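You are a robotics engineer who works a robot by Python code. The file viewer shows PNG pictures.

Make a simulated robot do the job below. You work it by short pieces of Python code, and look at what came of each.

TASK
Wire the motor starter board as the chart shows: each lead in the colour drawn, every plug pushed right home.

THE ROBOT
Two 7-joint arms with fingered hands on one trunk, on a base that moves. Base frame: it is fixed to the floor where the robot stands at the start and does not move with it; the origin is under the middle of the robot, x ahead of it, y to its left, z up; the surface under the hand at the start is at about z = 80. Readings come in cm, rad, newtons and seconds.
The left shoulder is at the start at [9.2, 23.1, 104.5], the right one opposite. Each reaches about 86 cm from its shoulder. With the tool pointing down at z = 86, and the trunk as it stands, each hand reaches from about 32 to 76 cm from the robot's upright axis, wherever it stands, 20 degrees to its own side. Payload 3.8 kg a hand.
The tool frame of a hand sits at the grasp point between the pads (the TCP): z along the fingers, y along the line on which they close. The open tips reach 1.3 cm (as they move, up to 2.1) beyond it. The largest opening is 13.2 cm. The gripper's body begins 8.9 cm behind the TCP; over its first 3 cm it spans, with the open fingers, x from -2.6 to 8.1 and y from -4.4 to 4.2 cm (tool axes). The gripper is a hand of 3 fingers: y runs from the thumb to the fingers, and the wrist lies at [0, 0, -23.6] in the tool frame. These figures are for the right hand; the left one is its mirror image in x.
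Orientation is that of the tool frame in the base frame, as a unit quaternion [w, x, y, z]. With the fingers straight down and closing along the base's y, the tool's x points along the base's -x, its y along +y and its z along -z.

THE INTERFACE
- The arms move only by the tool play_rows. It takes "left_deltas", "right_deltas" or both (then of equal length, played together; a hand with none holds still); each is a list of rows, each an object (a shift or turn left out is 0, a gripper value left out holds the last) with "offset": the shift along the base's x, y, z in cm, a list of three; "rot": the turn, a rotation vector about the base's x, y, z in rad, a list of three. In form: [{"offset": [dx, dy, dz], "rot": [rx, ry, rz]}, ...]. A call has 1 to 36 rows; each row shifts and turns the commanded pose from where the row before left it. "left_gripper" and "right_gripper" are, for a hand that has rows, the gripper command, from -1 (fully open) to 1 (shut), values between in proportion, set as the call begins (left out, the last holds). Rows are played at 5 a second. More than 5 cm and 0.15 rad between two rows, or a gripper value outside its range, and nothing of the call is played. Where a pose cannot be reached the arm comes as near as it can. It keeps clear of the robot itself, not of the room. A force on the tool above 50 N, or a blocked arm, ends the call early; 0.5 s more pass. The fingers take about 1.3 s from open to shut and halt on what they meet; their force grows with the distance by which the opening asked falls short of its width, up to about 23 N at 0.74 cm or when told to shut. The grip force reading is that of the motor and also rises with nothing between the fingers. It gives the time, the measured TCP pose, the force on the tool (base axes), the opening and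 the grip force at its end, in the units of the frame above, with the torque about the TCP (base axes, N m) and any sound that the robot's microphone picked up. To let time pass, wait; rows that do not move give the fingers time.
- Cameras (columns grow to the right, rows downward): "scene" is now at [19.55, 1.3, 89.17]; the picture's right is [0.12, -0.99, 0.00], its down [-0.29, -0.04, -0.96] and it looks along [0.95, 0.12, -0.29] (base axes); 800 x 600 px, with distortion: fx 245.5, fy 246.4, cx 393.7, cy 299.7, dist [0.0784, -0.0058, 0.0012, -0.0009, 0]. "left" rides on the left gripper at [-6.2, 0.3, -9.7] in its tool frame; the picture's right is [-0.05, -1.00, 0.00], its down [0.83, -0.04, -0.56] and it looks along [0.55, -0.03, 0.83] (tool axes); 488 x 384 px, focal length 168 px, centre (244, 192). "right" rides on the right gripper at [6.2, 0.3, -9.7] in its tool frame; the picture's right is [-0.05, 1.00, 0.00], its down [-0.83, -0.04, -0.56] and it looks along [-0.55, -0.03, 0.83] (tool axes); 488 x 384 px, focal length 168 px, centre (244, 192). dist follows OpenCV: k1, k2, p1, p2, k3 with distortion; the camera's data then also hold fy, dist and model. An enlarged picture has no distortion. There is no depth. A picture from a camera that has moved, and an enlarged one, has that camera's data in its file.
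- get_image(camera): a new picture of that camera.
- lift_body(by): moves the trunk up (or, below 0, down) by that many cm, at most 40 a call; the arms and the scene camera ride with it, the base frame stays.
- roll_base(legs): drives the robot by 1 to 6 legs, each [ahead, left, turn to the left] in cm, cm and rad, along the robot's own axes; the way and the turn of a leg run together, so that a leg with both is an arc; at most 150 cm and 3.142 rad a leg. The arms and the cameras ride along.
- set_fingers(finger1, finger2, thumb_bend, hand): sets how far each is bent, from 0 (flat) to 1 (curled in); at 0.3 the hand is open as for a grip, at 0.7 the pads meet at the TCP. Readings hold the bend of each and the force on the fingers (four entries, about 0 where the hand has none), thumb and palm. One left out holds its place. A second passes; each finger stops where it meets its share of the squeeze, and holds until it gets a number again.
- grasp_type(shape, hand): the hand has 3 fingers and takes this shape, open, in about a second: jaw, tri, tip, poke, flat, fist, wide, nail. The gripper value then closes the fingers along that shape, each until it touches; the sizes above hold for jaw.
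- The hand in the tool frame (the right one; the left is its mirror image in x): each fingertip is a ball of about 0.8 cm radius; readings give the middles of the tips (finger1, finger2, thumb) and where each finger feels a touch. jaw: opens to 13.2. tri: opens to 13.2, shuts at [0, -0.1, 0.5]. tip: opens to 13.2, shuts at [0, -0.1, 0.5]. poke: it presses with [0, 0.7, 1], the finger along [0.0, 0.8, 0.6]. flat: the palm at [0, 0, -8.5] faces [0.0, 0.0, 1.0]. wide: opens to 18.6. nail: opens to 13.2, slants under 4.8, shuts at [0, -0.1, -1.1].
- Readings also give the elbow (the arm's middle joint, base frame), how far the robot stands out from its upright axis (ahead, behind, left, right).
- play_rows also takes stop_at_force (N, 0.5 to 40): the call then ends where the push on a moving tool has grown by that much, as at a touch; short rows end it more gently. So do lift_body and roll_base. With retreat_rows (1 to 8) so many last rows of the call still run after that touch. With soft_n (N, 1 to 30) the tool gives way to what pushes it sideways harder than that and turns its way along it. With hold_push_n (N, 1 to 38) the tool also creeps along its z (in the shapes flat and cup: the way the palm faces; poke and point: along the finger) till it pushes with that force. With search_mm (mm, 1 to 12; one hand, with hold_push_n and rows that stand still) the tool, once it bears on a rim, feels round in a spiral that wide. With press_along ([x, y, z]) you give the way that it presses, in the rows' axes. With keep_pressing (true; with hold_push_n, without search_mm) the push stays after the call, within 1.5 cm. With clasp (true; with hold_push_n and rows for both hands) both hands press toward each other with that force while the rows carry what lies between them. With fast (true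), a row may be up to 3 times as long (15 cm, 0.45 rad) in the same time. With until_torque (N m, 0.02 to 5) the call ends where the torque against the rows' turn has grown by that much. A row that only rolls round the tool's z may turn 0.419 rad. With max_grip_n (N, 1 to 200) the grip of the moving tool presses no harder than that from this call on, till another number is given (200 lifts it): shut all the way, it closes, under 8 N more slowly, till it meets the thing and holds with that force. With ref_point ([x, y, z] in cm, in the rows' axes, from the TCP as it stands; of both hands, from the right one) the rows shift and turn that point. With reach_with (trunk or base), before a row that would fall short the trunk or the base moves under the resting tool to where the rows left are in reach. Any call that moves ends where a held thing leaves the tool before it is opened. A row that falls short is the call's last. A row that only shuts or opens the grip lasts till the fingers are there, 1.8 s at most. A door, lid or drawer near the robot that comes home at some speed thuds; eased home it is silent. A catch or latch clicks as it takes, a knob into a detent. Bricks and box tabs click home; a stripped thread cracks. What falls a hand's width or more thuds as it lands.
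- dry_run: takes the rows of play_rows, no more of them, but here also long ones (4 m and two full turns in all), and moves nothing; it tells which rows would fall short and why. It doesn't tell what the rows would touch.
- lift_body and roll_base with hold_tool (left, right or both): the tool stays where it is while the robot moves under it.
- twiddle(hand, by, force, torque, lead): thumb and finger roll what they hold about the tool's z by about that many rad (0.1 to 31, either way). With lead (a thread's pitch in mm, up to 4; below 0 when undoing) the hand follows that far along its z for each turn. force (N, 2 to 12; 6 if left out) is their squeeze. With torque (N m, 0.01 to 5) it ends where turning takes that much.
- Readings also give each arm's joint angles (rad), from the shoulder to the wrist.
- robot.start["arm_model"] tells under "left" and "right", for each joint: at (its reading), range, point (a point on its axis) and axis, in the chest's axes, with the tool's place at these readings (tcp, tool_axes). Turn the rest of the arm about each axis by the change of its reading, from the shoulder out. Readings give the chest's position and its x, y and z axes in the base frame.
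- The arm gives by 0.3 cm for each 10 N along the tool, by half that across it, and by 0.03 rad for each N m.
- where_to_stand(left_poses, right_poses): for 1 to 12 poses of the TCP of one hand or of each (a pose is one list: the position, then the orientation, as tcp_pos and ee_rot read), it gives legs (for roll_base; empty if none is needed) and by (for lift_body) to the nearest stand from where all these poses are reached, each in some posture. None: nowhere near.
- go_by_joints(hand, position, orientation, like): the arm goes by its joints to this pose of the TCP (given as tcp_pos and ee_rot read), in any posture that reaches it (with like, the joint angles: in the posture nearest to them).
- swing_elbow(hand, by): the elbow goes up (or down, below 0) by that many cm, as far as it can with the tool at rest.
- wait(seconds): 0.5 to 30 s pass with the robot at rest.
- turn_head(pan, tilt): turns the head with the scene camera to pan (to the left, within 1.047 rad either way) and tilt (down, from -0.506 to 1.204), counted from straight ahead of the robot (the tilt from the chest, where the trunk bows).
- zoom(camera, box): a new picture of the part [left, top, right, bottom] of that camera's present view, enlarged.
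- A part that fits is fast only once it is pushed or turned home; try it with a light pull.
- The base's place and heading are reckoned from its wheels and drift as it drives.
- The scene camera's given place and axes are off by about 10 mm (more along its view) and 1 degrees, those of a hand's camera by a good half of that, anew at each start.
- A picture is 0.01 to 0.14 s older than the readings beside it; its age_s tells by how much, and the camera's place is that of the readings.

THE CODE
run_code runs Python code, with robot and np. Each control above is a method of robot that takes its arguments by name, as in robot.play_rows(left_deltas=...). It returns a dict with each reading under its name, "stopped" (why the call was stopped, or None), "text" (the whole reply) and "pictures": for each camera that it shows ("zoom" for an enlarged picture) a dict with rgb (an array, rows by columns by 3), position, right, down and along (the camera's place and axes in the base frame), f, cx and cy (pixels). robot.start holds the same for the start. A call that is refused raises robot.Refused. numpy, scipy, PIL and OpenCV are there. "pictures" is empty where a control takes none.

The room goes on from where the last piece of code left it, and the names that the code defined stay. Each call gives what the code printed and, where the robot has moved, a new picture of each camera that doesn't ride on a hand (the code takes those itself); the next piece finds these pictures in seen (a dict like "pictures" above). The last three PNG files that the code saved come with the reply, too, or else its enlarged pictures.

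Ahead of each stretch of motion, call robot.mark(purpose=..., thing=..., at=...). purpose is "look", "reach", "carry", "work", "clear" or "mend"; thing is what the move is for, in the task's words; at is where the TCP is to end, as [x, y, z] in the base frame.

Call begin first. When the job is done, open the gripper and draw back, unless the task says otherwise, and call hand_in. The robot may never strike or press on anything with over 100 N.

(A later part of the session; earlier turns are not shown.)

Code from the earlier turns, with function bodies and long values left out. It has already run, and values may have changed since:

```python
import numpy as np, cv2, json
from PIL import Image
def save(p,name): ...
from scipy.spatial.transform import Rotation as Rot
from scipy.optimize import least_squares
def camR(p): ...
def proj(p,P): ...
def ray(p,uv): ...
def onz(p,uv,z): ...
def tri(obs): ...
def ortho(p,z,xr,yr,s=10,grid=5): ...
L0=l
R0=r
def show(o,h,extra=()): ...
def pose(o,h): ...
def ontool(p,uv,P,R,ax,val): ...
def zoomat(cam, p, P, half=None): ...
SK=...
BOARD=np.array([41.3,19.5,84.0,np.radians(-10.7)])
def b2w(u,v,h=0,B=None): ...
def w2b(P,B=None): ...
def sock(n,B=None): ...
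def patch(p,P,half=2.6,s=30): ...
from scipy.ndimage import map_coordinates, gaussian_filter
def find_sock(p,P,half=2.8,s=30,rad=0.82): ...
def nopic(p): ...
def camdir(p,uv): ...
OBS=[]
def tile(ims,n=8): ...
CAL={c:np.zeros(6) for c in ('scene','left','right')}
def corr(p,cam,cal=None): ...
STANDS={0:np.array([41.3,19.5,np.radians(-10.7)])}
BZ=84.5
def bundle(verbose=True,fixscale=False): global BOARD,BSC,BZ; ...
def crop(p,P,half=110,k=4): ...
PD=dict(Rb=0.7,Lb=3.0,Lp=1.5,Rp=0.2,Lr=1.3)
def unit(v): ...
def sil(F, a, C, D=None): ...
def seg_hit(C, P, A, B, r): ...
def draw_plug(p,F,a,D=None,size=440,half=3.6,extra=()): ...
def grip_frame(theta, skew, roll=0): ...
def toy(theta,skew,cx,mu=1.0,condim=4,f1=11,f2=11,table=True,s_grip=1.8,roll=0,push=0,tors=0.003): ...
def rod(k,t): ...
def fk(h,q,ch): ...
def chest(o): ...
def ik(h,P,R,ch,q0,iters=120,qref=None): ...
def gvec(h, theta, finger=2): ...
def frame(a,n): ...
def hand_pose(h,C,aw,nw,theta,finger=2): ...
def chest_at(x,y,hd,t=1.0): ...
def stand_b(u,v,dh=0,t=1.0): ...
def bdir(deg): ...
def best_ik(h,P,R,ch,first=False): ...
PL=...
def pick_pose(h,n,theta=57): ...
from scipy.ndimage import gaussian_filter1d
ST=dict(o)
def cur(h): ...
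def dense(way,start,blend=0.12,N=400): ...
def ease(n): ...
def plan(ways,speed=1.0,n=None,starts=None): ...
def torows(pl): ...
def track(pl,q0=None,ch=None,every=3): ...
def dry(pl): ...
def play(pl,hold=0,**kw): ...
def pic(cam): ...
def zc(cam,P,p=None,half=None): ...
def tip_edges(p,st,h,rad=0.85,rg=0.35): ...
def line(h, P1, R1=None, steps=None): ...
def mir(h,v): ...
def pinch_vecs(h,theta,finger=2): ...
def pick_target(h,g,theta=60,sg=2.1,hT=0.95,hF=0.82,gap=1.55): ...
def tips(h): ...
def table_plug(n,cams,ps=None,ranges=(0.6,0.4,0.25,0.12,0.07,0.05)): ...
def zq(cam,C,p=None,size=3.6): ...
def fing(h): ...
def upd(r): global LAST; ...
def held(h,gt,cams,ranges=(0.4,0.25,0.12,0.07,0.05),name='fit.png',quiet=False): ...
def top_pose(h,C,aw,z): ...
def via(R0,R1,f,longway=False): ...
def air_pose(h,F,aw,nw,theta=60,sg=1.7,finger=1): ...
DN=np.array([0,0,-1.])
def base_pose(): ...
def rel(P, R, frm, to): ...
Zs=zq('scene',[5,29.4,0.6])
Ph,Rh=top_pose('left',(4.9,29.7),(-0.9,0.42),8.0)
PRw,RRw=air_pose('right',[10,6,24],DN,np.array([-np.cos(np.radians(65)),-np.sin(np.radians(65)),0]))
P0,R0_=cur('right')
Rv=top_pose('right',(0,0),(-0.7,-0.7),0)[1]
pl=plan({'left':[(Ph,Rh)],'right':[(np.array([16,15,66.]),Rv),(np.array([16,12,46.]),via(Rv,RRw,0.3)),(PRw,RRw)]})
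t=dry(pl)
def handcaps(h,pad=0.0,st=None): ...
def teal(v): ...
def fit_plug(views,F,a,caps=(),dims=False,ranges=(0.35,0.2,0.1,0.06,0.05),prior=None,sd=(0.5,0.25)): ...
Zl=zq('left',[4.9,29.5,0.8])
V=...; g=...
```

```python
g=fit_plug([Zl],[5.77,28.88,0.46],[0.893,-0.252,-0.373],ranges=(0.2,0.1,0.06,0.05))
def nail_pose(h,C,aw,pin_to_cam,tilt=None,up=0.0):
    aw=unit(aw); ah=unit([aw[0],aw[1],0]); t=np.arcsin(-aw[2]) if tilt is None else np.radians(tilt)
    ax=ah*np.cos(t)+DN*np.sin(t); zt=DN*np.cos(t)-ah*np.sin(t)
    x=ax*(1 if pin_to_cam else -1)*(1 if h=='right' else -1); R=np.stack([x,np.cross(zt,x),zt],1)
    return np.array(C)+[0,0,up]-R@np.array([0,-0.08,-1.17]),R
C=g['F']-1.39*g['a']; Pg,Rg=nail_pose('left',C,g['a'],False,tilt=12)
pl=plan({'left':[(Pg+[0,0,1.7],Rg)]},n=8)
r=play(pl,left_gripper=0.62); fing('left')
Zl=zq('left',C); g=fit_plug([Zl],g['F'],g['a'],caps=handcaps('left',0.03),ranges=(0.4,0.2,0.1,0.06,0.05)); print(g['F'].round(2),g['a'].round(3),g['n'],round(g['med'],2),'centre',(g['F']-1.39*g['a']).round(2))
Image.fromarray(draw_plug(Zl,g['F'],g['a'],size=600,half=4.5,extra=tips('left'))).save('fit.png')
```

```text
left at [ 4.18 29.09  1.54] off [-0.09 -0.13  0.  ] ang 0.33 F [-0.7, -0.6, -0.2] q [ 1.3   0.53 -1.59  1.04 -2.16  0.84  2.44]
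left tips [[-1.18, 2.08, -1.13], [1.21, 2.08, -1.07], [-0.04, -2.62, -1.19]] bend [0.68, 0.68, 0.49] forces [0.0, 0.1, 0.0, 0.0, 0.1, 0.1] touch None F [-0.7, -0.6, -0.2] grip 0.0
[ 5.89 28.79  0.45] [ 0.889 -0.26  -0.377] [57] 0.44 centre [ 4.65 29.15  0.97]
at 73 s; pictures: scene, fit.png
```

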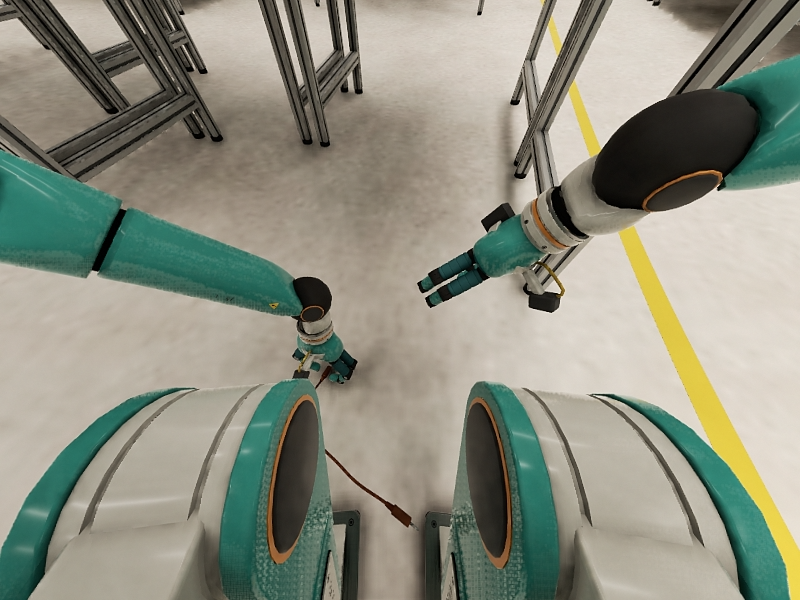

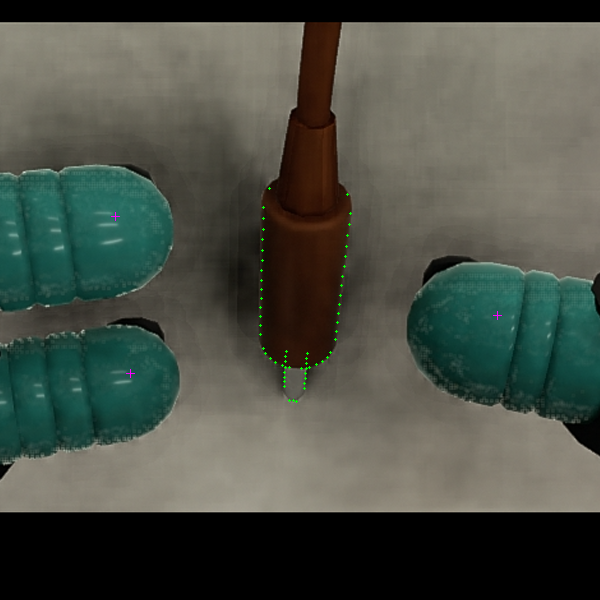

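```python
TOBS=[]
def tip_obs(h,which=(0,1,2),draw=None):
    P,R=cur(h); pr=pic(h); Z=zc(h,P+R@np.array([0,0,-0.3]),pr,half=75); C=np.array(Z['position']); nail=ST[h+'_shape']=='nail'
    im=np.asarray(Z['rgb']).astype(np.float32); G=gaussian_filter(((im[...,1]+im[...,2])/2-im[...,0])/(im.mean(2)+25)*100,0.8); H,W=G.shape; vis=np.array(Z['rgb']).astype(np.uint8).copy()
    for k in which:
        t=np.array(ST[h+'_fingertips'][k],float); sg=1 if k<2 else -1; rad=0.76 if k<2 else 0.87
        ax=R@unit([0,-sg*2.55,0.7] if nail else [0,-sg*1.15,2.45]); T=P+R@t; v=unit(T-C); e1=unit(ax-v*(ax@v)); e2=np.cross(v,e1); E=[]
        for ph in np.radians(np.arange(-85,86,5)):
            n=np.cos(ph)*e1+np.sin(ph)*e2; ts=np.arange(-0.45,0.45,0.005); uv=proj(Z,T+np.outer(rad+ts,n))
            if uv.min()<2 or uv[:,0].max()>W-3 or uv[:,1].max()>H-3: continue
            val=map_coordinates(G,[uv[:,1],uv[:,0]],order=1); gr=-np.gradient(gaussian_filter1d(val,2)); i=gr.argmax()
            if val[0]>15 and val[min(len(val)-1,i+15)]<8 and gr[i]>0.6: E.append(uv[i])
        if len(E)<18: print(h,k,'few edges',len(E)); continue
        D=np.array([ray(Z,x) for x in E])
        f=least_squares(lambda x:np.r_[np.linalg.norm(np.cross(T+e1*x[0]+e2*x[1]-C,D),axis=1)-x[2],(x[2]-rad)*0.5],[0,0,rad],loss='cauchy',f_scale=0.02)
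        Q=T+e1*f.x[0]+e2*f.x[1]; print(h,k,len(E),'shift(tool)',np.round(R.T@(Q-T),2),'r',f.x[2].round(2))
        TOBS.append(dict(cam=h,p=Z['raw'],uv=proj(Z,Q)[0],P=T))
        for e in E: cv2.circle(vis,(int(e[0]),int(e[1])),1,(255,0,0),-1)
    if draw: Image.fromarray(vis).save(draw)
def bundle(verbose=True):
    global BZ,BOARD
    ks=sorted(STANDS); cams=['scene','left','right']
    x0=np.r_[np.concatenate([CAL[c] for c in cams]),BZ,np.concatenate([STANDS[k] for k in ks])]
    # one record per sight line, in raw camera axes
    def prep(O):
        pos=np.array([o_['p']['position'] for o_ in O]); M=np.array([camR(o_['p']) for o_ in O]); U,_,Vt=np.linalg.svd(M); M=U@Vt
        d=np.array([unit([(o_['uv'][0]-o_['p']['cx'])/o_['p']['f'],(o_['uv'][1]-o_['p']['cy'])/o_['p']['f'],1]) for o_ in O]); return pos,M,d,np.array([cams.index(o_['cam']) for o_ in O])
    def err(pp,P,x):
        pos,M,d,ci=pp; X=x[:18].reshape(3,6); q=np.einsum('nij,nj->ni',M,P-pos)-X[ci,:3]
        Q=Rot.from_rotvec(X[:,3:]).as_matrix()[ci]; return np.cross(q,np.einsum('nij,nj->ni',Q,d))
    A=prep(OBS); B=prep(TOBS) if TOBS else None; uvb=np.array([SK[o_['name']] for o_ in OBS],float); si=np.array([ks.index(o_['stand']) for o_ in OBS]); TP=np.array([o_['P'] for o_ in TOBS])
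    sg=np.array([o_.get('sd',0.06) for o_ in OBS])
    def res(x):
        s=x[19:].reshape(-1,3)[si]; c,s_=np.cos(s[:,2]),np.sin(s[:,2])
        P=np.stack([s[:,0]+c*uvb[:,1]-s_*uvb[:,0],s[:,1]+s_*uvb[:,1]+c*uvb[:,0],np.full(len(s),x[18])],1)
        out=[(err(A,P,x)/sg[:,None]).ravel()]
        if B: out.append(err(B,TP,x).ravel()/0.06)
        for i,c in enumerate(cams):
            k=1.0 if c=='scene' else 0.55; out+=[x[6*i:6*i+3]/(0.7*k),x[6*i+3:6*i+6]/(0.012*k)]
        out.append([(x[18]-84.6)/0.08]); return np.concatenate(out)
    f=least_squares(res,x0,loss='soft_l1',f_scale=2.0); x=f.x
    for i,c in enumerate(cams): CAL[c]=x[6*i:6*i+6].copy()
    BZ=x[18]
    for j,k in enumerate(ks): STANDS[k]=x[19+3*j:22+3*j].copy()
    s=STANDS[ks[-1]]; BOARD=np.array([s[0],s[1],BZ,s[2]]); sd=np.sqrt(np.diag(np.linalg.inv(f.jac.T@f.jac)))
    if verbose:
        for i,c in enumerate(cams): print(c,np.round(CAL[c][:3],2),np.round(np.degrees(CAL[c][3:]),2),'sd',np.round(sd[6*i:6*i+3],2),np.round(np.degrees(sd[6*i+3:6*i+6]),2))
        e=np.linalg.norm(f.fun[:3*len(OBS)].reshape(-1,3),axis=1)*sg
        print('BZ',round(BZ,2),'board',np.round(BOARD[:2],2),np.round(np.degrees(BOARD[3]),2),'err rms',np.sqrt((e**2).mean()).round(3),'max',e.max().round(3))
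    return f
r=upd(robot.wait(seconds=0.5)); fing('left'); fing('right')
tip_obs('left',draw='a.png'); tip_obs('right',draw='b.png')
f=bundle()
Zl=zq('left',C); g=fit_plug([Zl],g['F'],g['a'],caps=handcaps('left',0.03),ranges=(0.4,0.2,0.1,0.06,0.05)); print(g['F'].round(2),g['a'].round(3),g['n'],round(g['med'],2),'centre',(g['F']-1.39*g['a']).round(2))
```

```text
left tips [[-1.24, 1.99, -1.13], [1.21, 1.95, -1.06], [0.0, -2.21, -1.11]] bend [0.68, 0.68, 0.51] forces [0.0, 0.1, 0.0, 0.0, 0.0, 0.1] touch None F [0.0, 0.02, -0.34] grip 0.1
right tips [[1.21, 4.13, 0.03], [-1.2, 4.12, 0.09], [0.03, -4.17, 0.15]] bend [0.51, 0.51, 0.44] forces [0.0, 0.0, 0.1, 0.1, 0.1, 0.0] touch None F [0.42, -0.03, -0.18] grip 0.1
left 0 35 shift(tool) [ 0.26 -0.06 -0.12] r 0.74
left 1 33 shift(tool) [ 0.15 -0.02 -0.12] r 0.72
left 2 26 shift(tool) [ 0.19  0.03 -0.12] r 0.83
right 0 35 shift(tool) [-0.18 -0.13 -0.04] r 0.74
right 1 35 shift(tool) [-0.09 -0.04 -0.05] r 0.76
right 2 30 shift(tool) [-0.24  0.03 -0.13] r 0.87
scene [ 0.01 -0.6  -0.4 ] [ 0.32 -0.37 -0.5 ] sd [0.15 0.12 0.15] [0.11 0.23 0.15]
left [ 0.27 -0.11  0.05] [-0.58  0.27  0.39] sd [0.05 0.07 0.11] [0.28 0.17 0.24]
right [ 0.4  -0.14  0.13] [ 0.38 -0.5   0.66] sd [0.06 0.06 0.1 ] [0.23 0.18 0.23]
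BZ 84.61 board [41.   19.11] -11.14 err rms 0.013 max 0.043
[ 5.78 28.96  0.34] [ 0.893 -0.263 -0.366] [57] 0.44 centre [ 4.54 29.33  0.85]
at 74 s; pictures: scene, a.png, b.png
```

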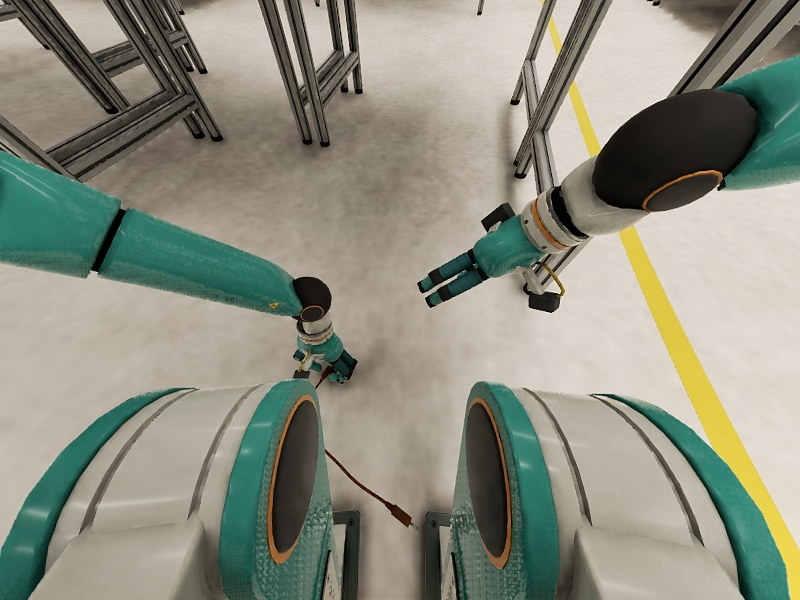

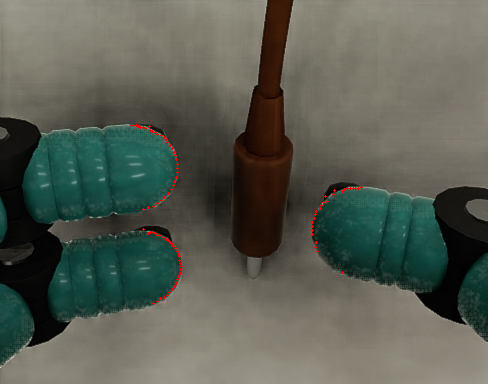

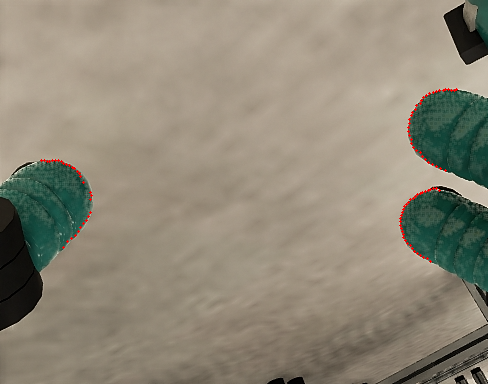

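```python
TOBS=[]; f=bundle()
Zl=zq('left',C); g=fit_plug([Zl],g['F'],g['a'],caps=handcaps('left',0.03),ranges=(0.4,0.2,0.1,0.06,0.05)); C=g['F']-1.39*g['a']; print(C.round(2))
Pg,Rg=nail_pose('left',C,g['a'],False,tilt=13,up=0.05)
r=play(line('left',Pg,Rg,[0.3,0.6,0.8,0.92,1.0]),hold=1,stop_at_force=3); fing('left'); print(tips('left').round(2))
r=upd(robot.play_rows(left_deltas=[{}]*5,max_grip_n=10,left_gripper=1.0)); print(r['stopped'],r['left_gripper_width']); fing('left')
P,R=cur('left'); gtL=(R.T@(g['F']-P),R.T@g['a'])
g=held('left',gtL,['left']); gtL=g['t']
```

```text
scene [ 0.17 -0.61 -0.38] [ 0.32 -0.64 -0.67] sd [0.32 0.19 0.27] [0.11 0.25 0.16]
left [0.23 0.13 0.22] [-0.23  0.46  0.16] sd [0.3  0.26 0.19] [0.32 0.21 0.25]
right [0.32 0.06 0.27] [ 0.45 -0.28  0.3 ] sd [0.3  0.28 0.27] [0.27 0.27 0.29]
BZ 84.6 board [40.99 19.08] -10.82 err rms 0.01 max 0.032
[ 4.73 29.28  0.79]
STOPPED stopped in row 6 (left hand): the force on the tool changed by as much as was asked; the commanded pose now lies on the row's line, as far along as the tool got
left at [4.400e+00 2.921e+01 1.000e-02] off [-0.06 -0.07  0.31] ang 0.21 F [-0.4, -0.2, 2.8] q [ 1.29  0.47 -1.57  0.91 -2.1   0.81  2.33]
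["stopped in row 6 (left hand): the force on the tool changed by as much as was asked; the commanded pose now lies on the row's line, as far along as the tool got"]
left tips [[-1.17, 2.11, -1.12], [1.21, 1.95, -1.06], [0.0, -2.21, -1.11]] bend [0.68, 0.69, 0.51] forces [0.0, 3.5, 0.0, 0.1, 0.0, 0.0] touch [None, [1.61, 1.37, -0.28], None] F [-0.4, -0.2, 2.8] grip 0.0
[[ 2.96 27.43  1.37]
 [ 5.22 26.94  0.78]
 [ 5.25 31.27  1.09]]
None 0.74
left tips [[-1.24, 1.05, -1.13], [1.22, 0.99, -1.17], [0.01, -1.34, -1.18]] bend [0.74, 0.73, 0.57] forces [3.7, 4.6, 0.0, 0.1, 7.9, 0.1] touch [[-1.02, 0.48, -1.32], [1.25, 0.66, -0.98], [0.01, -0.69, -1.22]] F [-0.36, -0.86, 2.3] grip 9.7
left held F [ 5.91 28.98  0.53] a [ 0.715 -0.21  -0.667] tool [ 1.36  0.07 -0.78] [0.875 0.004 0.484] [42] 0.39
  tips (s,dist) [(-2.44, 1.37), (-0.31, 0.96), (-1.38, 1.44)]
at 77 s; pictures: scene, fit.png
```

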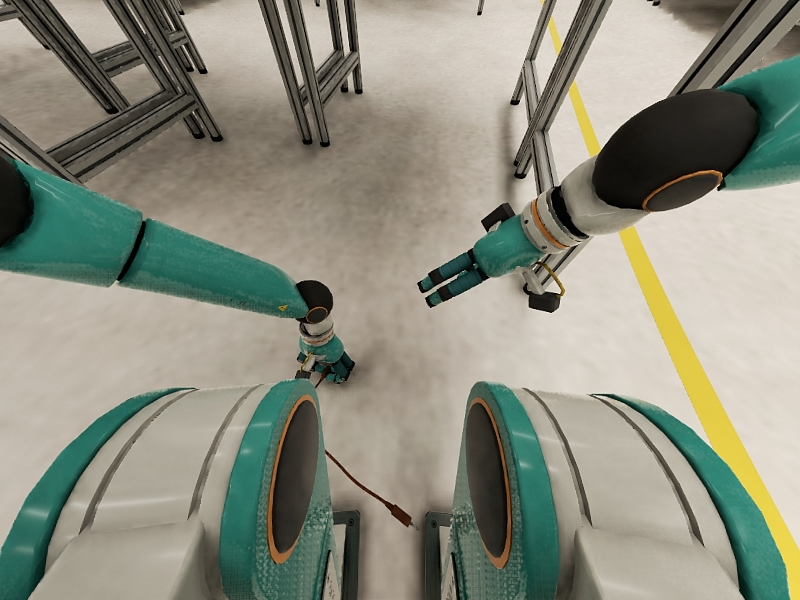

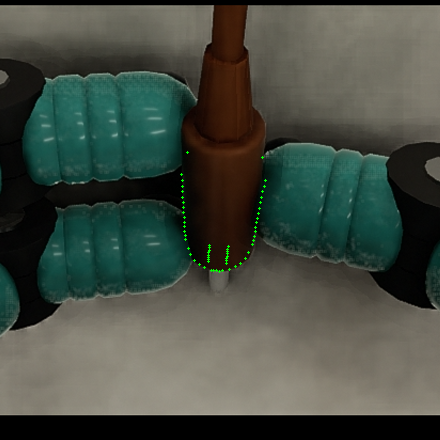

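```python
def hz(h): 
    Z=robot.zoom(camera=h,box=[184,140,304,234])['pictures']['zoom']; return np.asarray(Z['rgb']).astype(np.uint8)
ims=[hz('left')]
robot.mark(purpose='mend',thing='the brown lead: lift it off the floor',at=[4.4,27,12.0])
r=upd(robot.play_rows(left_deltas=[{'offset':[0,0,z]} for z in (0.5,0.8,1.0,1.4)]+[{'offset':[-0.2,-0.3,z]} for z in (1.8,1.8,1.8,1.5,1.0,0.4)])); print(r['stopped'],r['clock']); fing('left'); ims.append(hz('left'))
for w in (4,8):
    r=upd(robot.wait(seconds=w)); print(r['stopped'],r['clock']); fing('left'); ims.append(hz('left'))
Image.fromarray(tile(ims,2)).save('a.png'); save(zc('right',cur('left')[0],half=110),'b.png')
```

```text
None 79.7
left tips [[-1.24, 1.05, -1.13], [1.23, 1.11, -1.05], [0.01, -1.34, -1.18]] bend [0.74, 0.73, 0.57] forces [3.8, 4.0, 0.0, 0.0, 8.0, 0.1] touch [[-1.07, 0.57, -1.31], [1.11, 0.53, -1.13], [-0.02, -0.7, -1.16]] F [0.2, 0.4, 0.0] grip 10.1
None 83.8
left tips [[-1.24, 1.05, -1.13], [1.22, 0.97, -1.22], [-0.06, -1.43, -1.23]] bend [0.74, 0.74, 0.57] forces [3.6, 4.4, 0.0, 0.0, 8.2, 0.1] touch [[-1.09, 0.41, -1.28], [1.08, 0.46, -1.12], [0.03, -0.66, -1.27]] F [-0.09, 0.09, -0.16] grip 9.9
None 91.8
left tips [[-1.24, 1.05, -1.13], [1.22, 0.97, -1.22], [-0.06, -1.43, -1.23]] bend [0.74, 0.74, 0.57] forces [3.5, 4.4, 0.0, 0.0, 8.0, 0.1] touch [[-1.14, 0.37, -1.37], [1.09, 0.39, -1.07], [0.01, -0.68, -1.21]] F [0.01, 0.04, -0.14] grip 9.9
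at 92 s; pictures: scene, a.png, b.png
```

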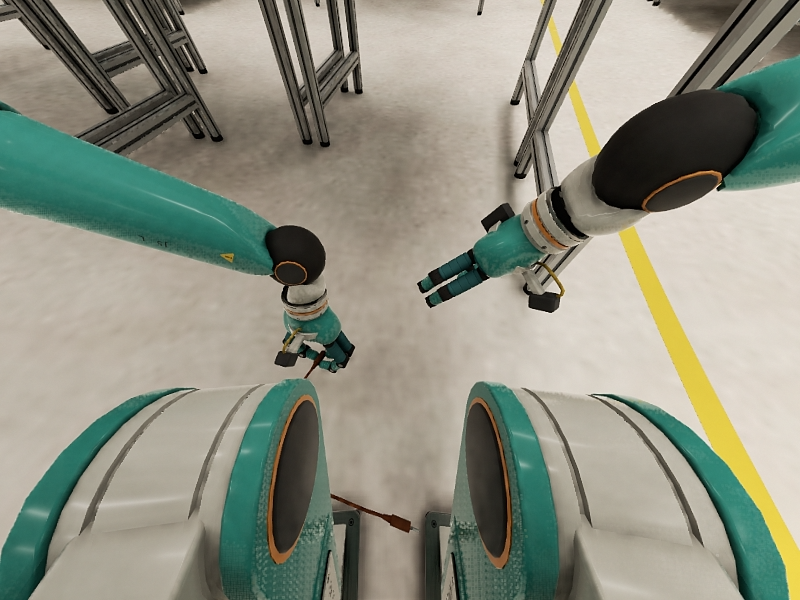

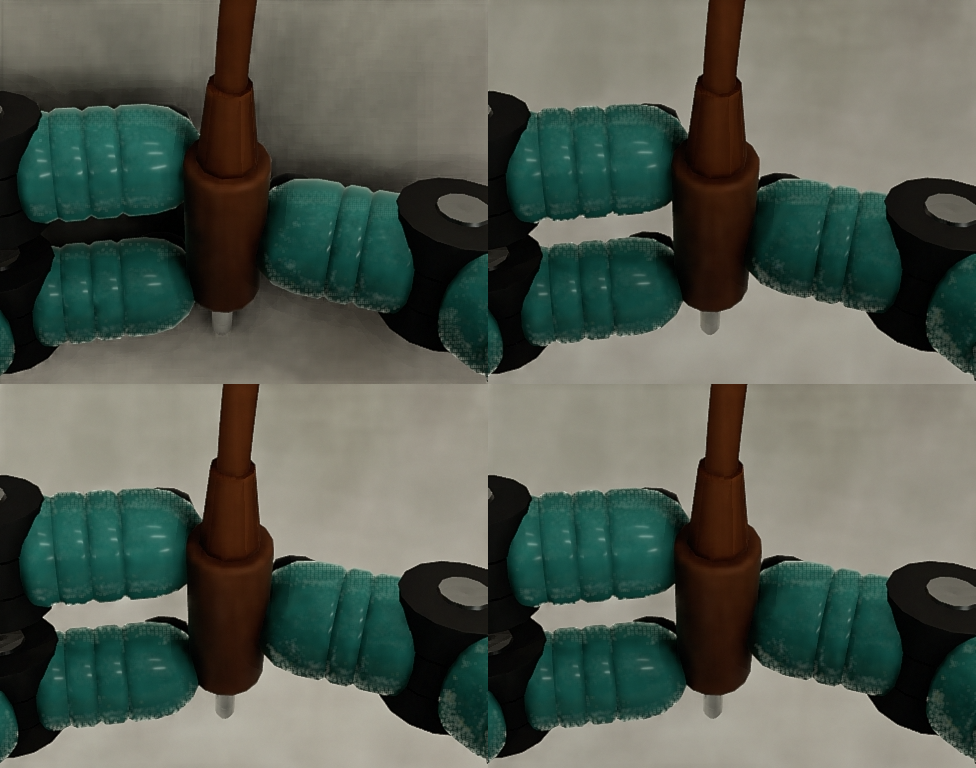

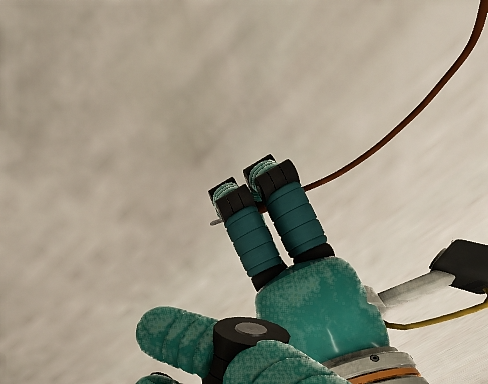

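```python
def rot_about(ax,deg): return Rot.from_rotvec(unit(ax)*np.radians(deg)).as_matrix()
def from_za(h,zt,a,pin_to_cam):
    zt=unit(zt); a=unit(np.array(a,float)-zt*(np.array(a,float)@zt)); x=a*(1 if pin_to_cam else -1)*(1 if h=='right' else -1); return np.stack([x,np.cross(zt,x),zt],1)
UP=np.array([0,0,1.])
Pl0,Rl0=cur('left')
R1=from_za('left',[0.42,-0.5,-0.75],UP,False); R2=from_za('left',[0.62,-0.72,-0.3],UP,False)
pl=plan({'left':[(np.array([10,26,26.]),R1),(np.array([17,24,44.]),R2)]},speed=0.6); track(pl); t=dry(pl); print(t)
if 'every row' in t:
    r=play(pl,hold=2,max_grip_n=14,left_gripper=1.0); fing('left')
    Image.fromarray(hz('left')).save('a.png'); save(pic('right'),'r.png')
```

```text
left rows 25 margin 0.03 err 0.41 q [ 0.34  0.44 -0.01  2.31 -2.07  0.71  0.81] elbow [-26.  51.  47.]
every row is in reach
left at [17.14 24.02 44.  ] off [0.14 0.02 0.  ] ang 0.36 F [0.03, 0.12, -0.29] q [ 0.41  0.89 -0.28  2.31 -2.44  0.32  1.43]
left tips [[-1.2, 0.84, -1.06], [1.22, 0.97, -1.22], [-0.01, -1.31, -1.23]] bend [0.74, 0.74, 0.58] forces [5.9, 6.5, 0.0, 0.1, 12.5, 0.1] touch [[-1.07, 0.49, -1.36], [1.16, 0.5, -1.21], [0.04, -0.67, -1.25]] F [0.03, 0.12, -0.29] grip 13.7
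at 98 s; pictures: scene, a.png, r.png
```

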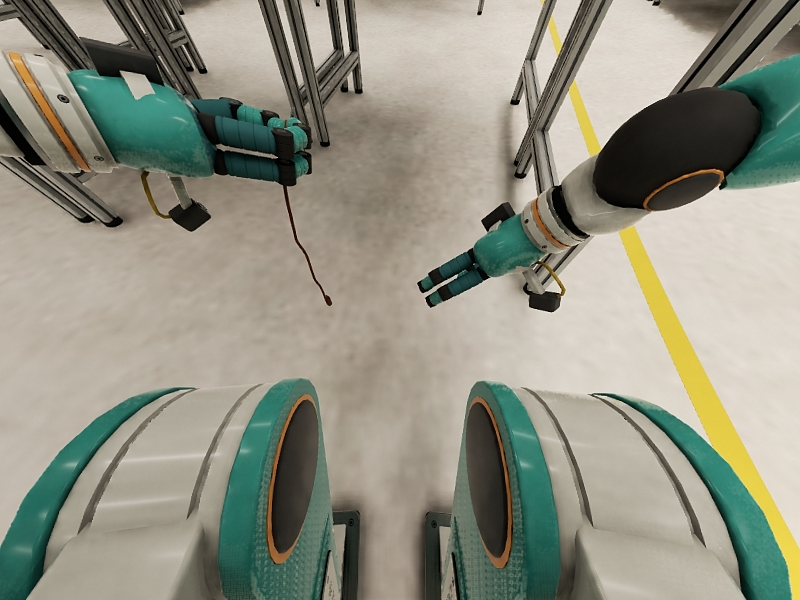

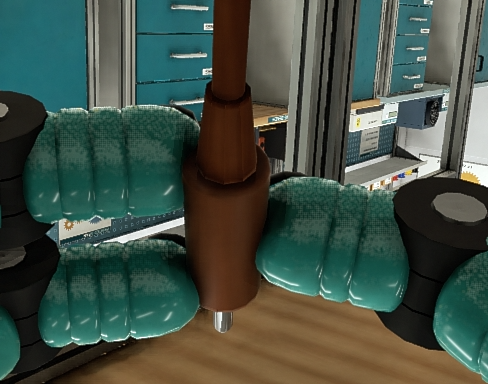

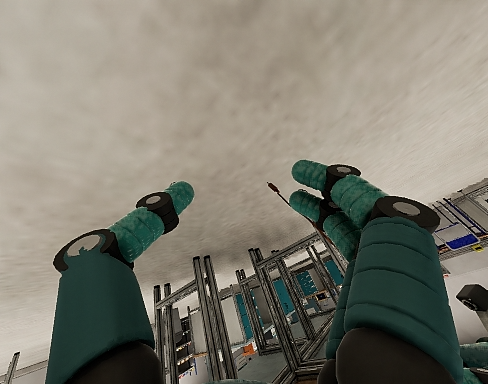

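```python
robot.mark(purpose='mend',thing='the brown lead: bring it back up to the bench',at=[17,24,84])
r=upd(robot.lift_body(by=40)); print(r['stopped'],r['left_tcp_pos'],r['right_tcp_pos'],r['trunk travel left (down, up)'],r['head pan, tilt'],r['robot x, y, heading']); fing('left')
print(r['left_joint angles'],r['right_joint angles'])
r=upd(robot.grasp_type(shape='jaw',hand='right'))
```

```text
None [17.01, 23.92, 83.9] [10.38, 5.88, 66.24] [-47.6, 0.6] [0.0, 1.0] [-29.36, 14.08, -0.003]
left tips [[-1.18, 1.04, -1.11], [1.22, 0.97, -1.22], [-0.01, -1.31, -1.23]] bend [0.74, 0.74, 0.58] forces [4.7, 6.7, 0.0, 0.0, 12.1, 0.0] touch [[-1.14, 0.48, -1.29], [1.14, 0.5, -1.07], [0.02, -0.69, -1.22]] F [0.9, -0.3, -0.1] grip 14.0
[0.141, 0.45, -0.232, 1.923, -1.963, 0.675, 0.805] [1.037, 0.829, -1.58, 1.669, 1.037, -0.489, -0.946]
at 105 s; pictures: scene
```

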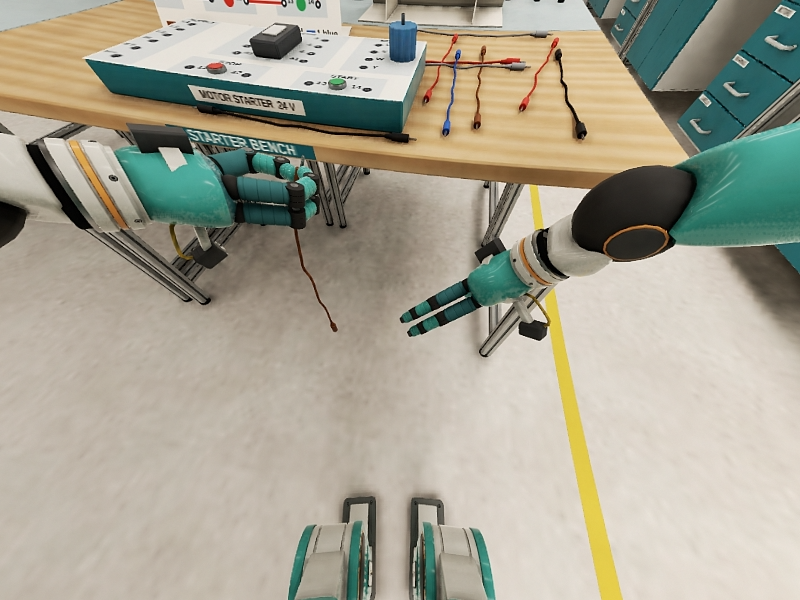

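```python
def leg_to(W):
    b=base_pose(); th=W[2]-b[2]; d=Rot.from_euler('z',-b[2]).as_matrix()[:2,:2]@(W[:2]-b[:2])
    V=np.eye(2) if abs(th)<1e-6 else np.array([[np.sin(th),-(1-np.cos(th))],[1-np.cos(th),np.sin(th)]])/th
    x=np.linalg.solve(V,d); return [float(x[0]),float(x[1]),float(th)]
WS=np.r_[b2w(17,-34)[:2],BOARD[3]]
PLh=np.r_[b2w(26,12)[:2],132]; RLh=from_za('left',-bdir(55)+[0,0,-0.3],UP,False)
PRh,RRh=air_pose('right',np.r_[b2w(15,9)[:2],94],DN,bdir(-50))
PR1,RR1=rel(PRh,RRh,WS,base_pose()); PL1,RL1=rel(PLh,RLh,WS,base_pose()); print(PR1,PL1)
pl=plan({'left':[(PL1,RL1)],'right':[(PR1,RR1)]},speed=0.65); track(pl); t=dry(pl); print(t)
if 'every row' in t:
    r=play(pl,right_gripper=0.4); fing('left')
    r=upd(robot.turn_head(pan=0.1,tilt=0.45))
    robot.mark(purpose='carry',thing='brown lead to the board',at=[float(x) for x in PLh])
    r=upd(robot.roll_base(legs=[leg_to(WS)])); print(r['stopped'],r['robot x, y, heading'],WS,r['text'].split('\n')[-1]); fing('left')
```

```text
[14.06832004 11.87911343 96.37091654] [ 16.66679296  22.94195971 132.        ]
left rows 21 margin 0.2 err 0.0 q [ 1.25  1.08 -0.15  2.08 -1.6   1.14  1.87] elbow [ -3.  61. 117.]
right rows 21 margin 0.41 err 0.0 q [ 1.38  0.93 -1.11  2.1   1.24 -1.16 -0.42] elbow [  1. -27. 115.]
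every row is in reach
left at [ 16.81  22.98 132.26] off [0.14 0.04 0.26] ang 0.35 F [0.2, 0.1, -0.3] q [ 1.23  0.76  0.06  2.06 -1.77  1.48  1.82]
right at [14.05 11.89 96.37] off [-0.02  0.01 -0.  ] ang 0.51 F [0.8, -0.6, -0.5] q [ 1.46  0.95 -1.22  2.1   1.27 -1.08 -0.4 ]
left tips [[-1.18, 1.04, -1.11], [1.22, 0.97, -1.22], [-0.01, -1.31, -1.23]] bend [0.74, 0.74, 0.58] forces [5.2, 6.7, 0.1, 0.0, 12.4, 0.0] touch [[-1.1, 0.5, -1.43], [1.09, 0.51, -1.08], [0.01, -0.66, -1.16]] F [0.2, 0.1, -0.3] grip 14.2
None [10.17, 41.75, -0.189] [10.78265956 42.15785563 -0.18887824] head pan, tilt: [0.101, 0.45]
left tips [[-1.18, 1.04, -1.11], [1.22, 0.97, -1.22], [-0.01, -1.31, -1.23]] bend [0.74, 0.74, 0.58] forces [5.3, 6.8, 0.1, 0.1, 12.4, 0.0] touch [[-1.13, 0.51, -1.38], [1.05, 0.56, -1.19], [-0.02, -0.61, -1.19]] F [0.1, -0.1, -0.3] grip 14.3
at 124 s; pictures: scene
```

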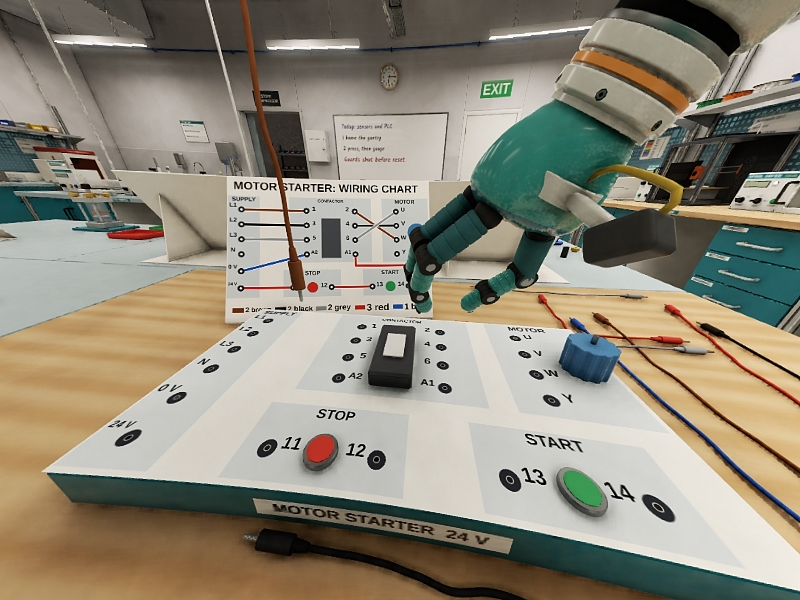

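```python
USED=set()
def visible(p,P,m=12):
    W,H=p['rgb'].shape[1],p['rgb'].shape[0]; uv=proj(p,P)[0]
    if not(m<uv[0]<W-m and m<uv[1]<H-m): return False
    C=np.array(p['position'])
    for A,B,r in handcaps('left',0.3)+handcaps('right',0.3):
        if seg_hit(C,np.array([P]),A,B,r)[0]: return False
    return unit(C-P)[2]>0.25
def see_socks(cam,names=None,add=True,half=2.4,verbose=False):
    p=pic(cam); pc=corr(p,cam); out=[]; tiles=[]
    for n in (names or SK):
        if n in USED or not visible(pc,sock(n)): continue
        Z=zq(cam,sock(n),p,size=2.6); d=find_sock(Z,sock(n),half=half,rad=0.8)
        if d is None or d['inl']<0.85 or abs(d['rad']-0.8)>0.05 or d['score']<0.75: continue
        if verbose: print(cam,n,np.round(d['P']-sock(n),2),round(d['rad'],3))
        ob=dict(cam=cam,p=Z['raw'],uv=d['uv'],name=n,stand=max(STANDS),rad=d['rad'],Z=nopic(Z),P=d['P']); out.append(ob)
        if add: OBS.append(ob)
    print(cam,'saw',[o_['name'] for o_ in out]); return out
def new_stand():
    STANDS[max(STANDS)+1]=np.array([BOARD[0],BOARD[1],BOARD[3]])
new_stand()
see_socks('scene',['14','13','12','11','24V'],half=3.5,verbose=True); f=bundle(False)
see_socks('scene',[n for n in SK if n not in ('14','13','12','11','24V')]); see_socks('right'); see_socks('left'); f=bundle()
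save(pic('right'),'r.png')
```

```text
scene 14 [-0.28 -0.67  0.  ] 0.801
scene 13 [-0.23 -0.67  0.  ] 0.802
scene 12 [-0.18 -0.67  0.  ] 0.803
scene 11 [-0.13 -0.67  0.  ] 0.803
scene 24V [-0.06 -0.66  0.  ] 0.802
scene saw ['14', '13', '12', '11', '24V']
scene saw ['0V', 'N', 'L3', 'L2', 'L1', 'A2', '5', '3', '1', 'A1', '6', '4', '2', 'Y', 'W', 'V', 'U']
right saw ['11', '24V', '0V', 'N', 'L3', 'A2', '5', '1', 'A1', '6', '4', 'Y', 'W', 'V', 'U']
left saw []
scene [-0.07 -0.54 -0.51] [ 0.32 -0.51 -0.58] sd [0.17 0.11 0.12] [0.07 0.21 0.12]
left [0.14 0.24 0.28] [-0.3   0.34  0.3 ] sd [0.22 0.2  0.17] [0.31 0.18 0.22]
right [ 0.43 -0.22  0.24] [ 0.53 -0.25  0.61] sd [0.18 0.13 0.11] [0.15 0.21 0.14]
BZ 84.62 board [40.51 18.67] -11.28 err rms 0.008 max 0.026
at 124 s; pictures: r.png
```

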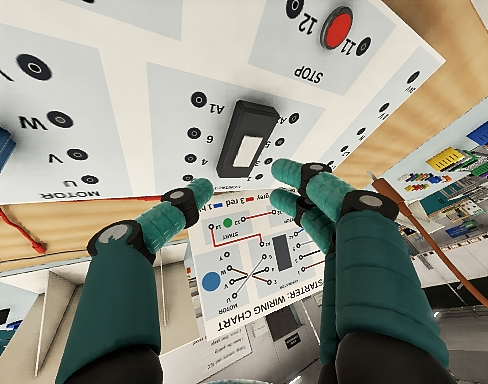

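```python
PD.update(Rr0=0.42,Rr1=0.28,Lr=1.2,ch=0.06)
def sil(F,a,C,D=None):
    D=PD if D is None else D
    w=C-F; wa=w@a; wp=w-wa*a; dist=np.linalg.norm(wp); e1=wp/dist; e2=np.cross(a,e1)
    pts=[];nrm=[];tag=[]
    def side(rs,ss,t,slope=0):
        for sg in (1,-1):
            for r,s in zip(rs,ss):
                c=np.clip((r+slope*(wa-s))/dist,-0.9,0.9); n=c*e1+sg*np.sqrt(1-c*c)*e2
                pts.append(F+a*s+r*n); nrm.append(n); tag.append(t)
    side([D['Rb']]*14,np.linspace(-D['Lb']+0.2,-0.2,14),0)
    side([D['Rp']]*8,np.linspace(0.2,D['Lp']-0.3,8),1)
    k=np.linspace(0.2,0.88,5); side(D['Rr0']+(D['Rr1']-D['Rr0'])*k,-D['Lb']-D['Lr']*k,5,(D['Rr0']-D['Rr1'])/D['Lr'])
    for s,sg,t in ((0,1,2),(-D['Lb'],-1,3)):
        vis=(wa-s)*sg>0; ca=abs(wa-s)/np.hypot(wa-s,dist)
        for ph in np.radians([-70,-58,-46,-34,-22,-10,10,22,34,46,58,70]):
            n=(np.cos(ph)*e1*(-1 if vis else 1)+np.sin(ph)*e2)
            hid=abs(np.sin(ph))*D['Rb']<((0.25 if vis else 0) if t==2 else 0.5)
            pts.append(F+a*(s-sg*D['ch']*0.5)+(D['Rb']-D['ch']*0.3)*n); nrm.append(a*sg*np.cos(ph)**2+n*abs(np.sin(ph))); tag.append(-1 if hid else t)
    for k in (-0.05,0,0.05): pts.append(F+a*D['Lp']+e2*k+e1*0.08*(-1 if wa>D['Lp'] else 1)); nrm.append(a); tag.append(4)
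    return np.array(pts),np.array(nrm),np.array(tag)
_src=None
Sx=corr(pic('scene'),'scene'); Rx=corr(pic('right'),'right')
tp,e=tri([(Sx,(301,301)),(Rx,(369,173))]); rr,e2=tri([(Sx,(292,247)),(Rx,(411,222))]); print(tp,e,rr,e2,np.linalg.norm(tp-rr))
a=unit(tp-rr); F=tp-a*1.37
V=[zq('scene',F-a*1.3),zq('right',F-a*1.3)]
caps=handcaps('right',0.03)
g=fit_plug(V,F,a,caps=caps,ranges=(0.4,0.25,0.12,0.07,0.05)); print(g['F'].round(2),g['a'].round(3),g['n'],g['med'])
g2=fit_plug(V,g['F'],g['a'],caps=caps,dims=2,ranges=(0.12,0.07,0.05)); print(g2['F'].round(2),g2['a'].round(3),g2['n'],g2['med'],{k:round(float(v),3) for k,v in g2['D'].items()})
Image.fromarray(np.hstack([draw_plug(p,g2['F'],g2['a'],g2['D'],size=640,half=3.4) for p in V])).save('fit.png')
tip_obs('right',draw='a.png'); TOBS=[]
```

```text
[54.05668347 46.59268877 95.80732116] [0.18, 0.18] [ 54.32326374  46.55638821 101.35937922] [0.3, 0.3] 5.558572784659431
[54.12 46.61 97.1 ] [-0.016 -0.006 -1.   ] [71, 53] 0.2491270878401714
[54.12 46.61 97.1 ] [-0.018 -0.006 -1.   ] [73, 55] 0.216200980375245 {'Rb': 0.591, 'Lb': 2.805, 'Lp': 1.369, 'Rp': 0.169, 'Lr': 1.2, 'Rr0': 0.42, 'Rr1': 0.28, 'ch': 0.06}
right 0 35 shift(tool) [-0.25  0.18 -0.15] r 0.7
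right 1 34 shift(tool) [-0.04  0.15 -0.06] r 0.69
right 2 29 shift(tool) [-0.16  0.33  0.03] r 0.84
at 124 s; pictures: fit.png, a.png
```

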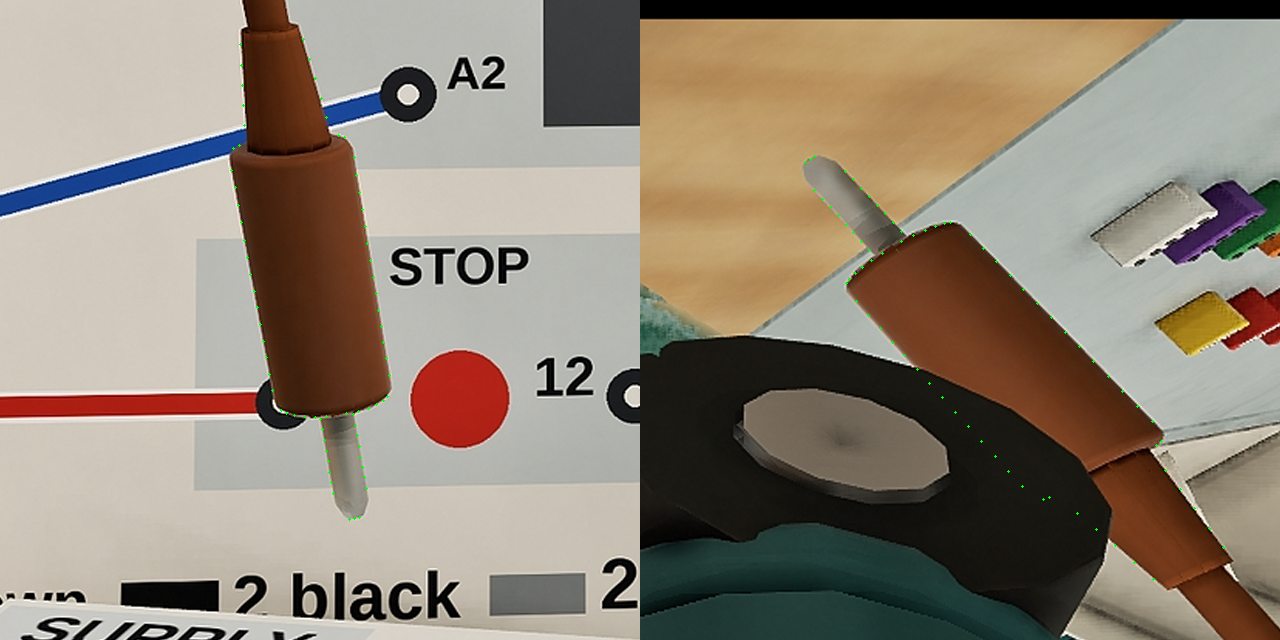

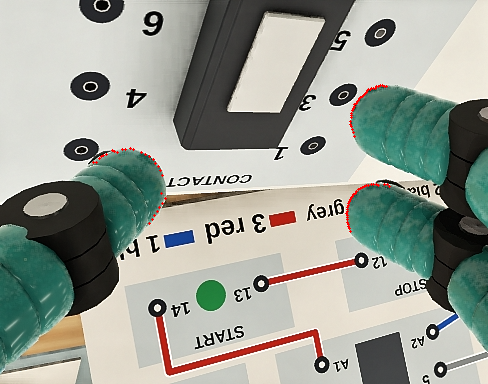

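```python
PD.update(Rb=0.591,Lb=2.8,Lp=1.37,Rp=0.169)
def ortho_R(M): U,_,Vt=np.linalg.svd(M); return U@Vt
CT={}
for h,p in (('left',L0),('right',R0)):
    P,R=pose(robot.start,h); CT[h]=(R.T@(np.array(p['position'])-P),ortho_R(camR(p))@R); print(h,np.round(CT[h][0],3),np.round(CT[h][1],3).tolist())
_pic=lambda cam: robot.get_image(camera=cam)['pictures'][cam]
def pic(cam):
    p=_pic(cam)
    if cam in CT:
        R=ortho_R(ortho_R(camR(p)).T@CT[cam][1]); P=np.array(p['position'])-R@CT[cam][0]; q=Rot.from_matrix(R).as_quat()
        ST[cam+'_tcp_pos']=P; ST[cam+'_ee_rot']=np.r_[q[3],q[:3]]
    return p
old=cur('right'); pic('right'); print(cur('right')[0]-old[0])
r=upd(robot.wait(seconds=0.5)); print(r['right_tcp_pos'],r['right_fingertips']); pic('right'); print(cur('right')[0])
_tip_obs=tip_obs
def tip_obs(h,**k): pic(h); _tip_obs(h,**k)
tip_obs('right')
```

```text
left [-6.3    0.35  -9.761] [[-0.054, -0.999, -0.0], [0.83, -0.045, -0.556], [0.555, -0.03, 0.831]]
right [ 6.15  0.47 -9.78] [[-0.052, 0.999, -0.001], [-0.831, -0.044, -0.555], [-0.554, -0.028, 0.832]]
[ 0.26566937 -0.1409924   0.09456469]
[52.17, 31.61, 96.33] [[1.25, 2.75, 0.66], [-1.21, 2.72, 0.48], [-0.02, -2.91, 0.35]]
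[52.40566937 31.4490076  96.44456469]
right 0 35 shift(tool) [-0.01  0.36 -0.07] r 0.71
right 1 35 shift(tool) [0.16 0.32 0.06] r 0.7
right 2 23 shift(tool) [-0.    0.41  0.16] r 0.87
at 125 s; pictures: scene, 327_zoom.png
```

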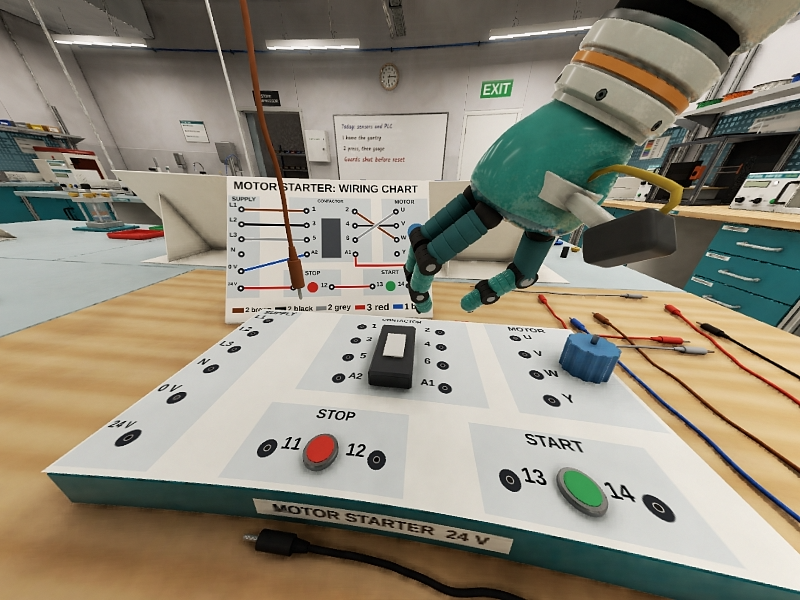

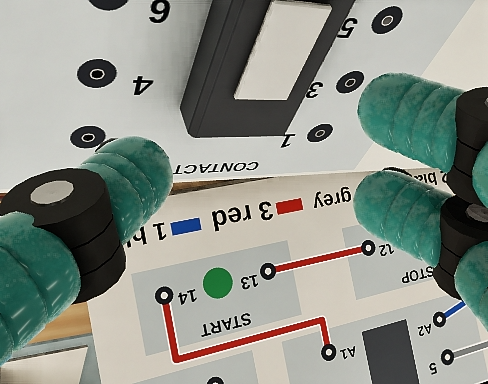

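```python
CT['right']=(np.array([6.2,0.3,-9.7]),CT['right'][1]); CT['left']=(np.array([-6.2,0.3,-9.7]),CT['left'][1])
TOBS=[]; tip_obs('right')
def reweight():
    from collections import Counter
    key=lambda o_:(o_['cam'],tuple(np.round(o_['p']['position'],2)))
    c=Counter(key(o_) for o_ in OBS)
    for o_ in OBS: o_['sd']=0.05*np.sqrt(c[key(o_)])
reweight(); f=bundle(); T_=list(TOBS); tip_obs('right'); TOBS=T_
V=[zq('scene',F-a*1.3),zq('right',F-a*1.3)]
g=fit_plug(V,g['F'],g['a'],caps=handcaps('right',0.1),ranges=(0.4,0.25,0.12,0.07,0.05)); print(g['F'].round(2),g['a'].round(3),g['n'],g['med']); gB=g
g1=fit_plug(V[:1],g['F'],g['a'],ranges=(0.12,0.07,0.05)); print(g1['F'].round(2),g1['a'].round(3),g1['n'],g1['med'])
PSI_R=-50
Pg,Rg=air_pose('right',g['F'],g['a'],bdir(PSI_R),theta=60,sg=1.8); print(Pg,w2b(g['F']))
Ppre=Pg+bdir(PSI_R)*3.0
P0,R0_=cur('right'); print(w2b(P0),w2b(Ppre))
```

```text
right 0 35 shift(tool) [ 0.04  0.18 -0.01] r 0.71
right 1 32 shift(tool) [0.21 0.16 0.12] r 0.71
right 2 25 shift(tool) [0.11 0.3  0.18] r 0.85
scene [ 0.22 -0.64 -0.39] [ 0.34 -0.55 -0.61] sd [0.2  0.17 0.16] [0.24 0.28 0.2 ]
left [0.39 0.16 0.21] [-0.18  0.29  0.23] sd [0.24 0.23 0.21] [0.33 0.28 0.29]
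right [ 0.24 -0.11  0.1 ] [ 0.25 -0.38  0.46] sd [0.06 0.07 0.12] [0.27 0.23 0.2 ]
BZ 84.67 board [40.66 18.37] -11.27 err rms 0.036 max 0.12
right 0 35 shift(tool) [-0.08 -0.01 -0.04] r 0.73
right 1 30 shift(tool) [ 0.06 -0.04  0.05] r 0.72
right 2 30 shift(tool) [0.03 0.05 0.04] r 0.85
[54.3  46.34 97.19] [-0.004 -0.002 -1.   ] [73, 54] 0.331809168255667
[54.44 46.39 97.13] [-0.018 -0.007 -1.   ] [73] 0.13033972644304817
[54.7202008  46.1963881  99.66208854] [30.10226551  7.90944987 12.52145391]
[15.25204816  8.92071603 11.91290917] [27.74135564  6.42486682 14.99097171]
at 125 s; pictures: 334_zoom.png, 336_zoom.png, 338_zoom.png
```

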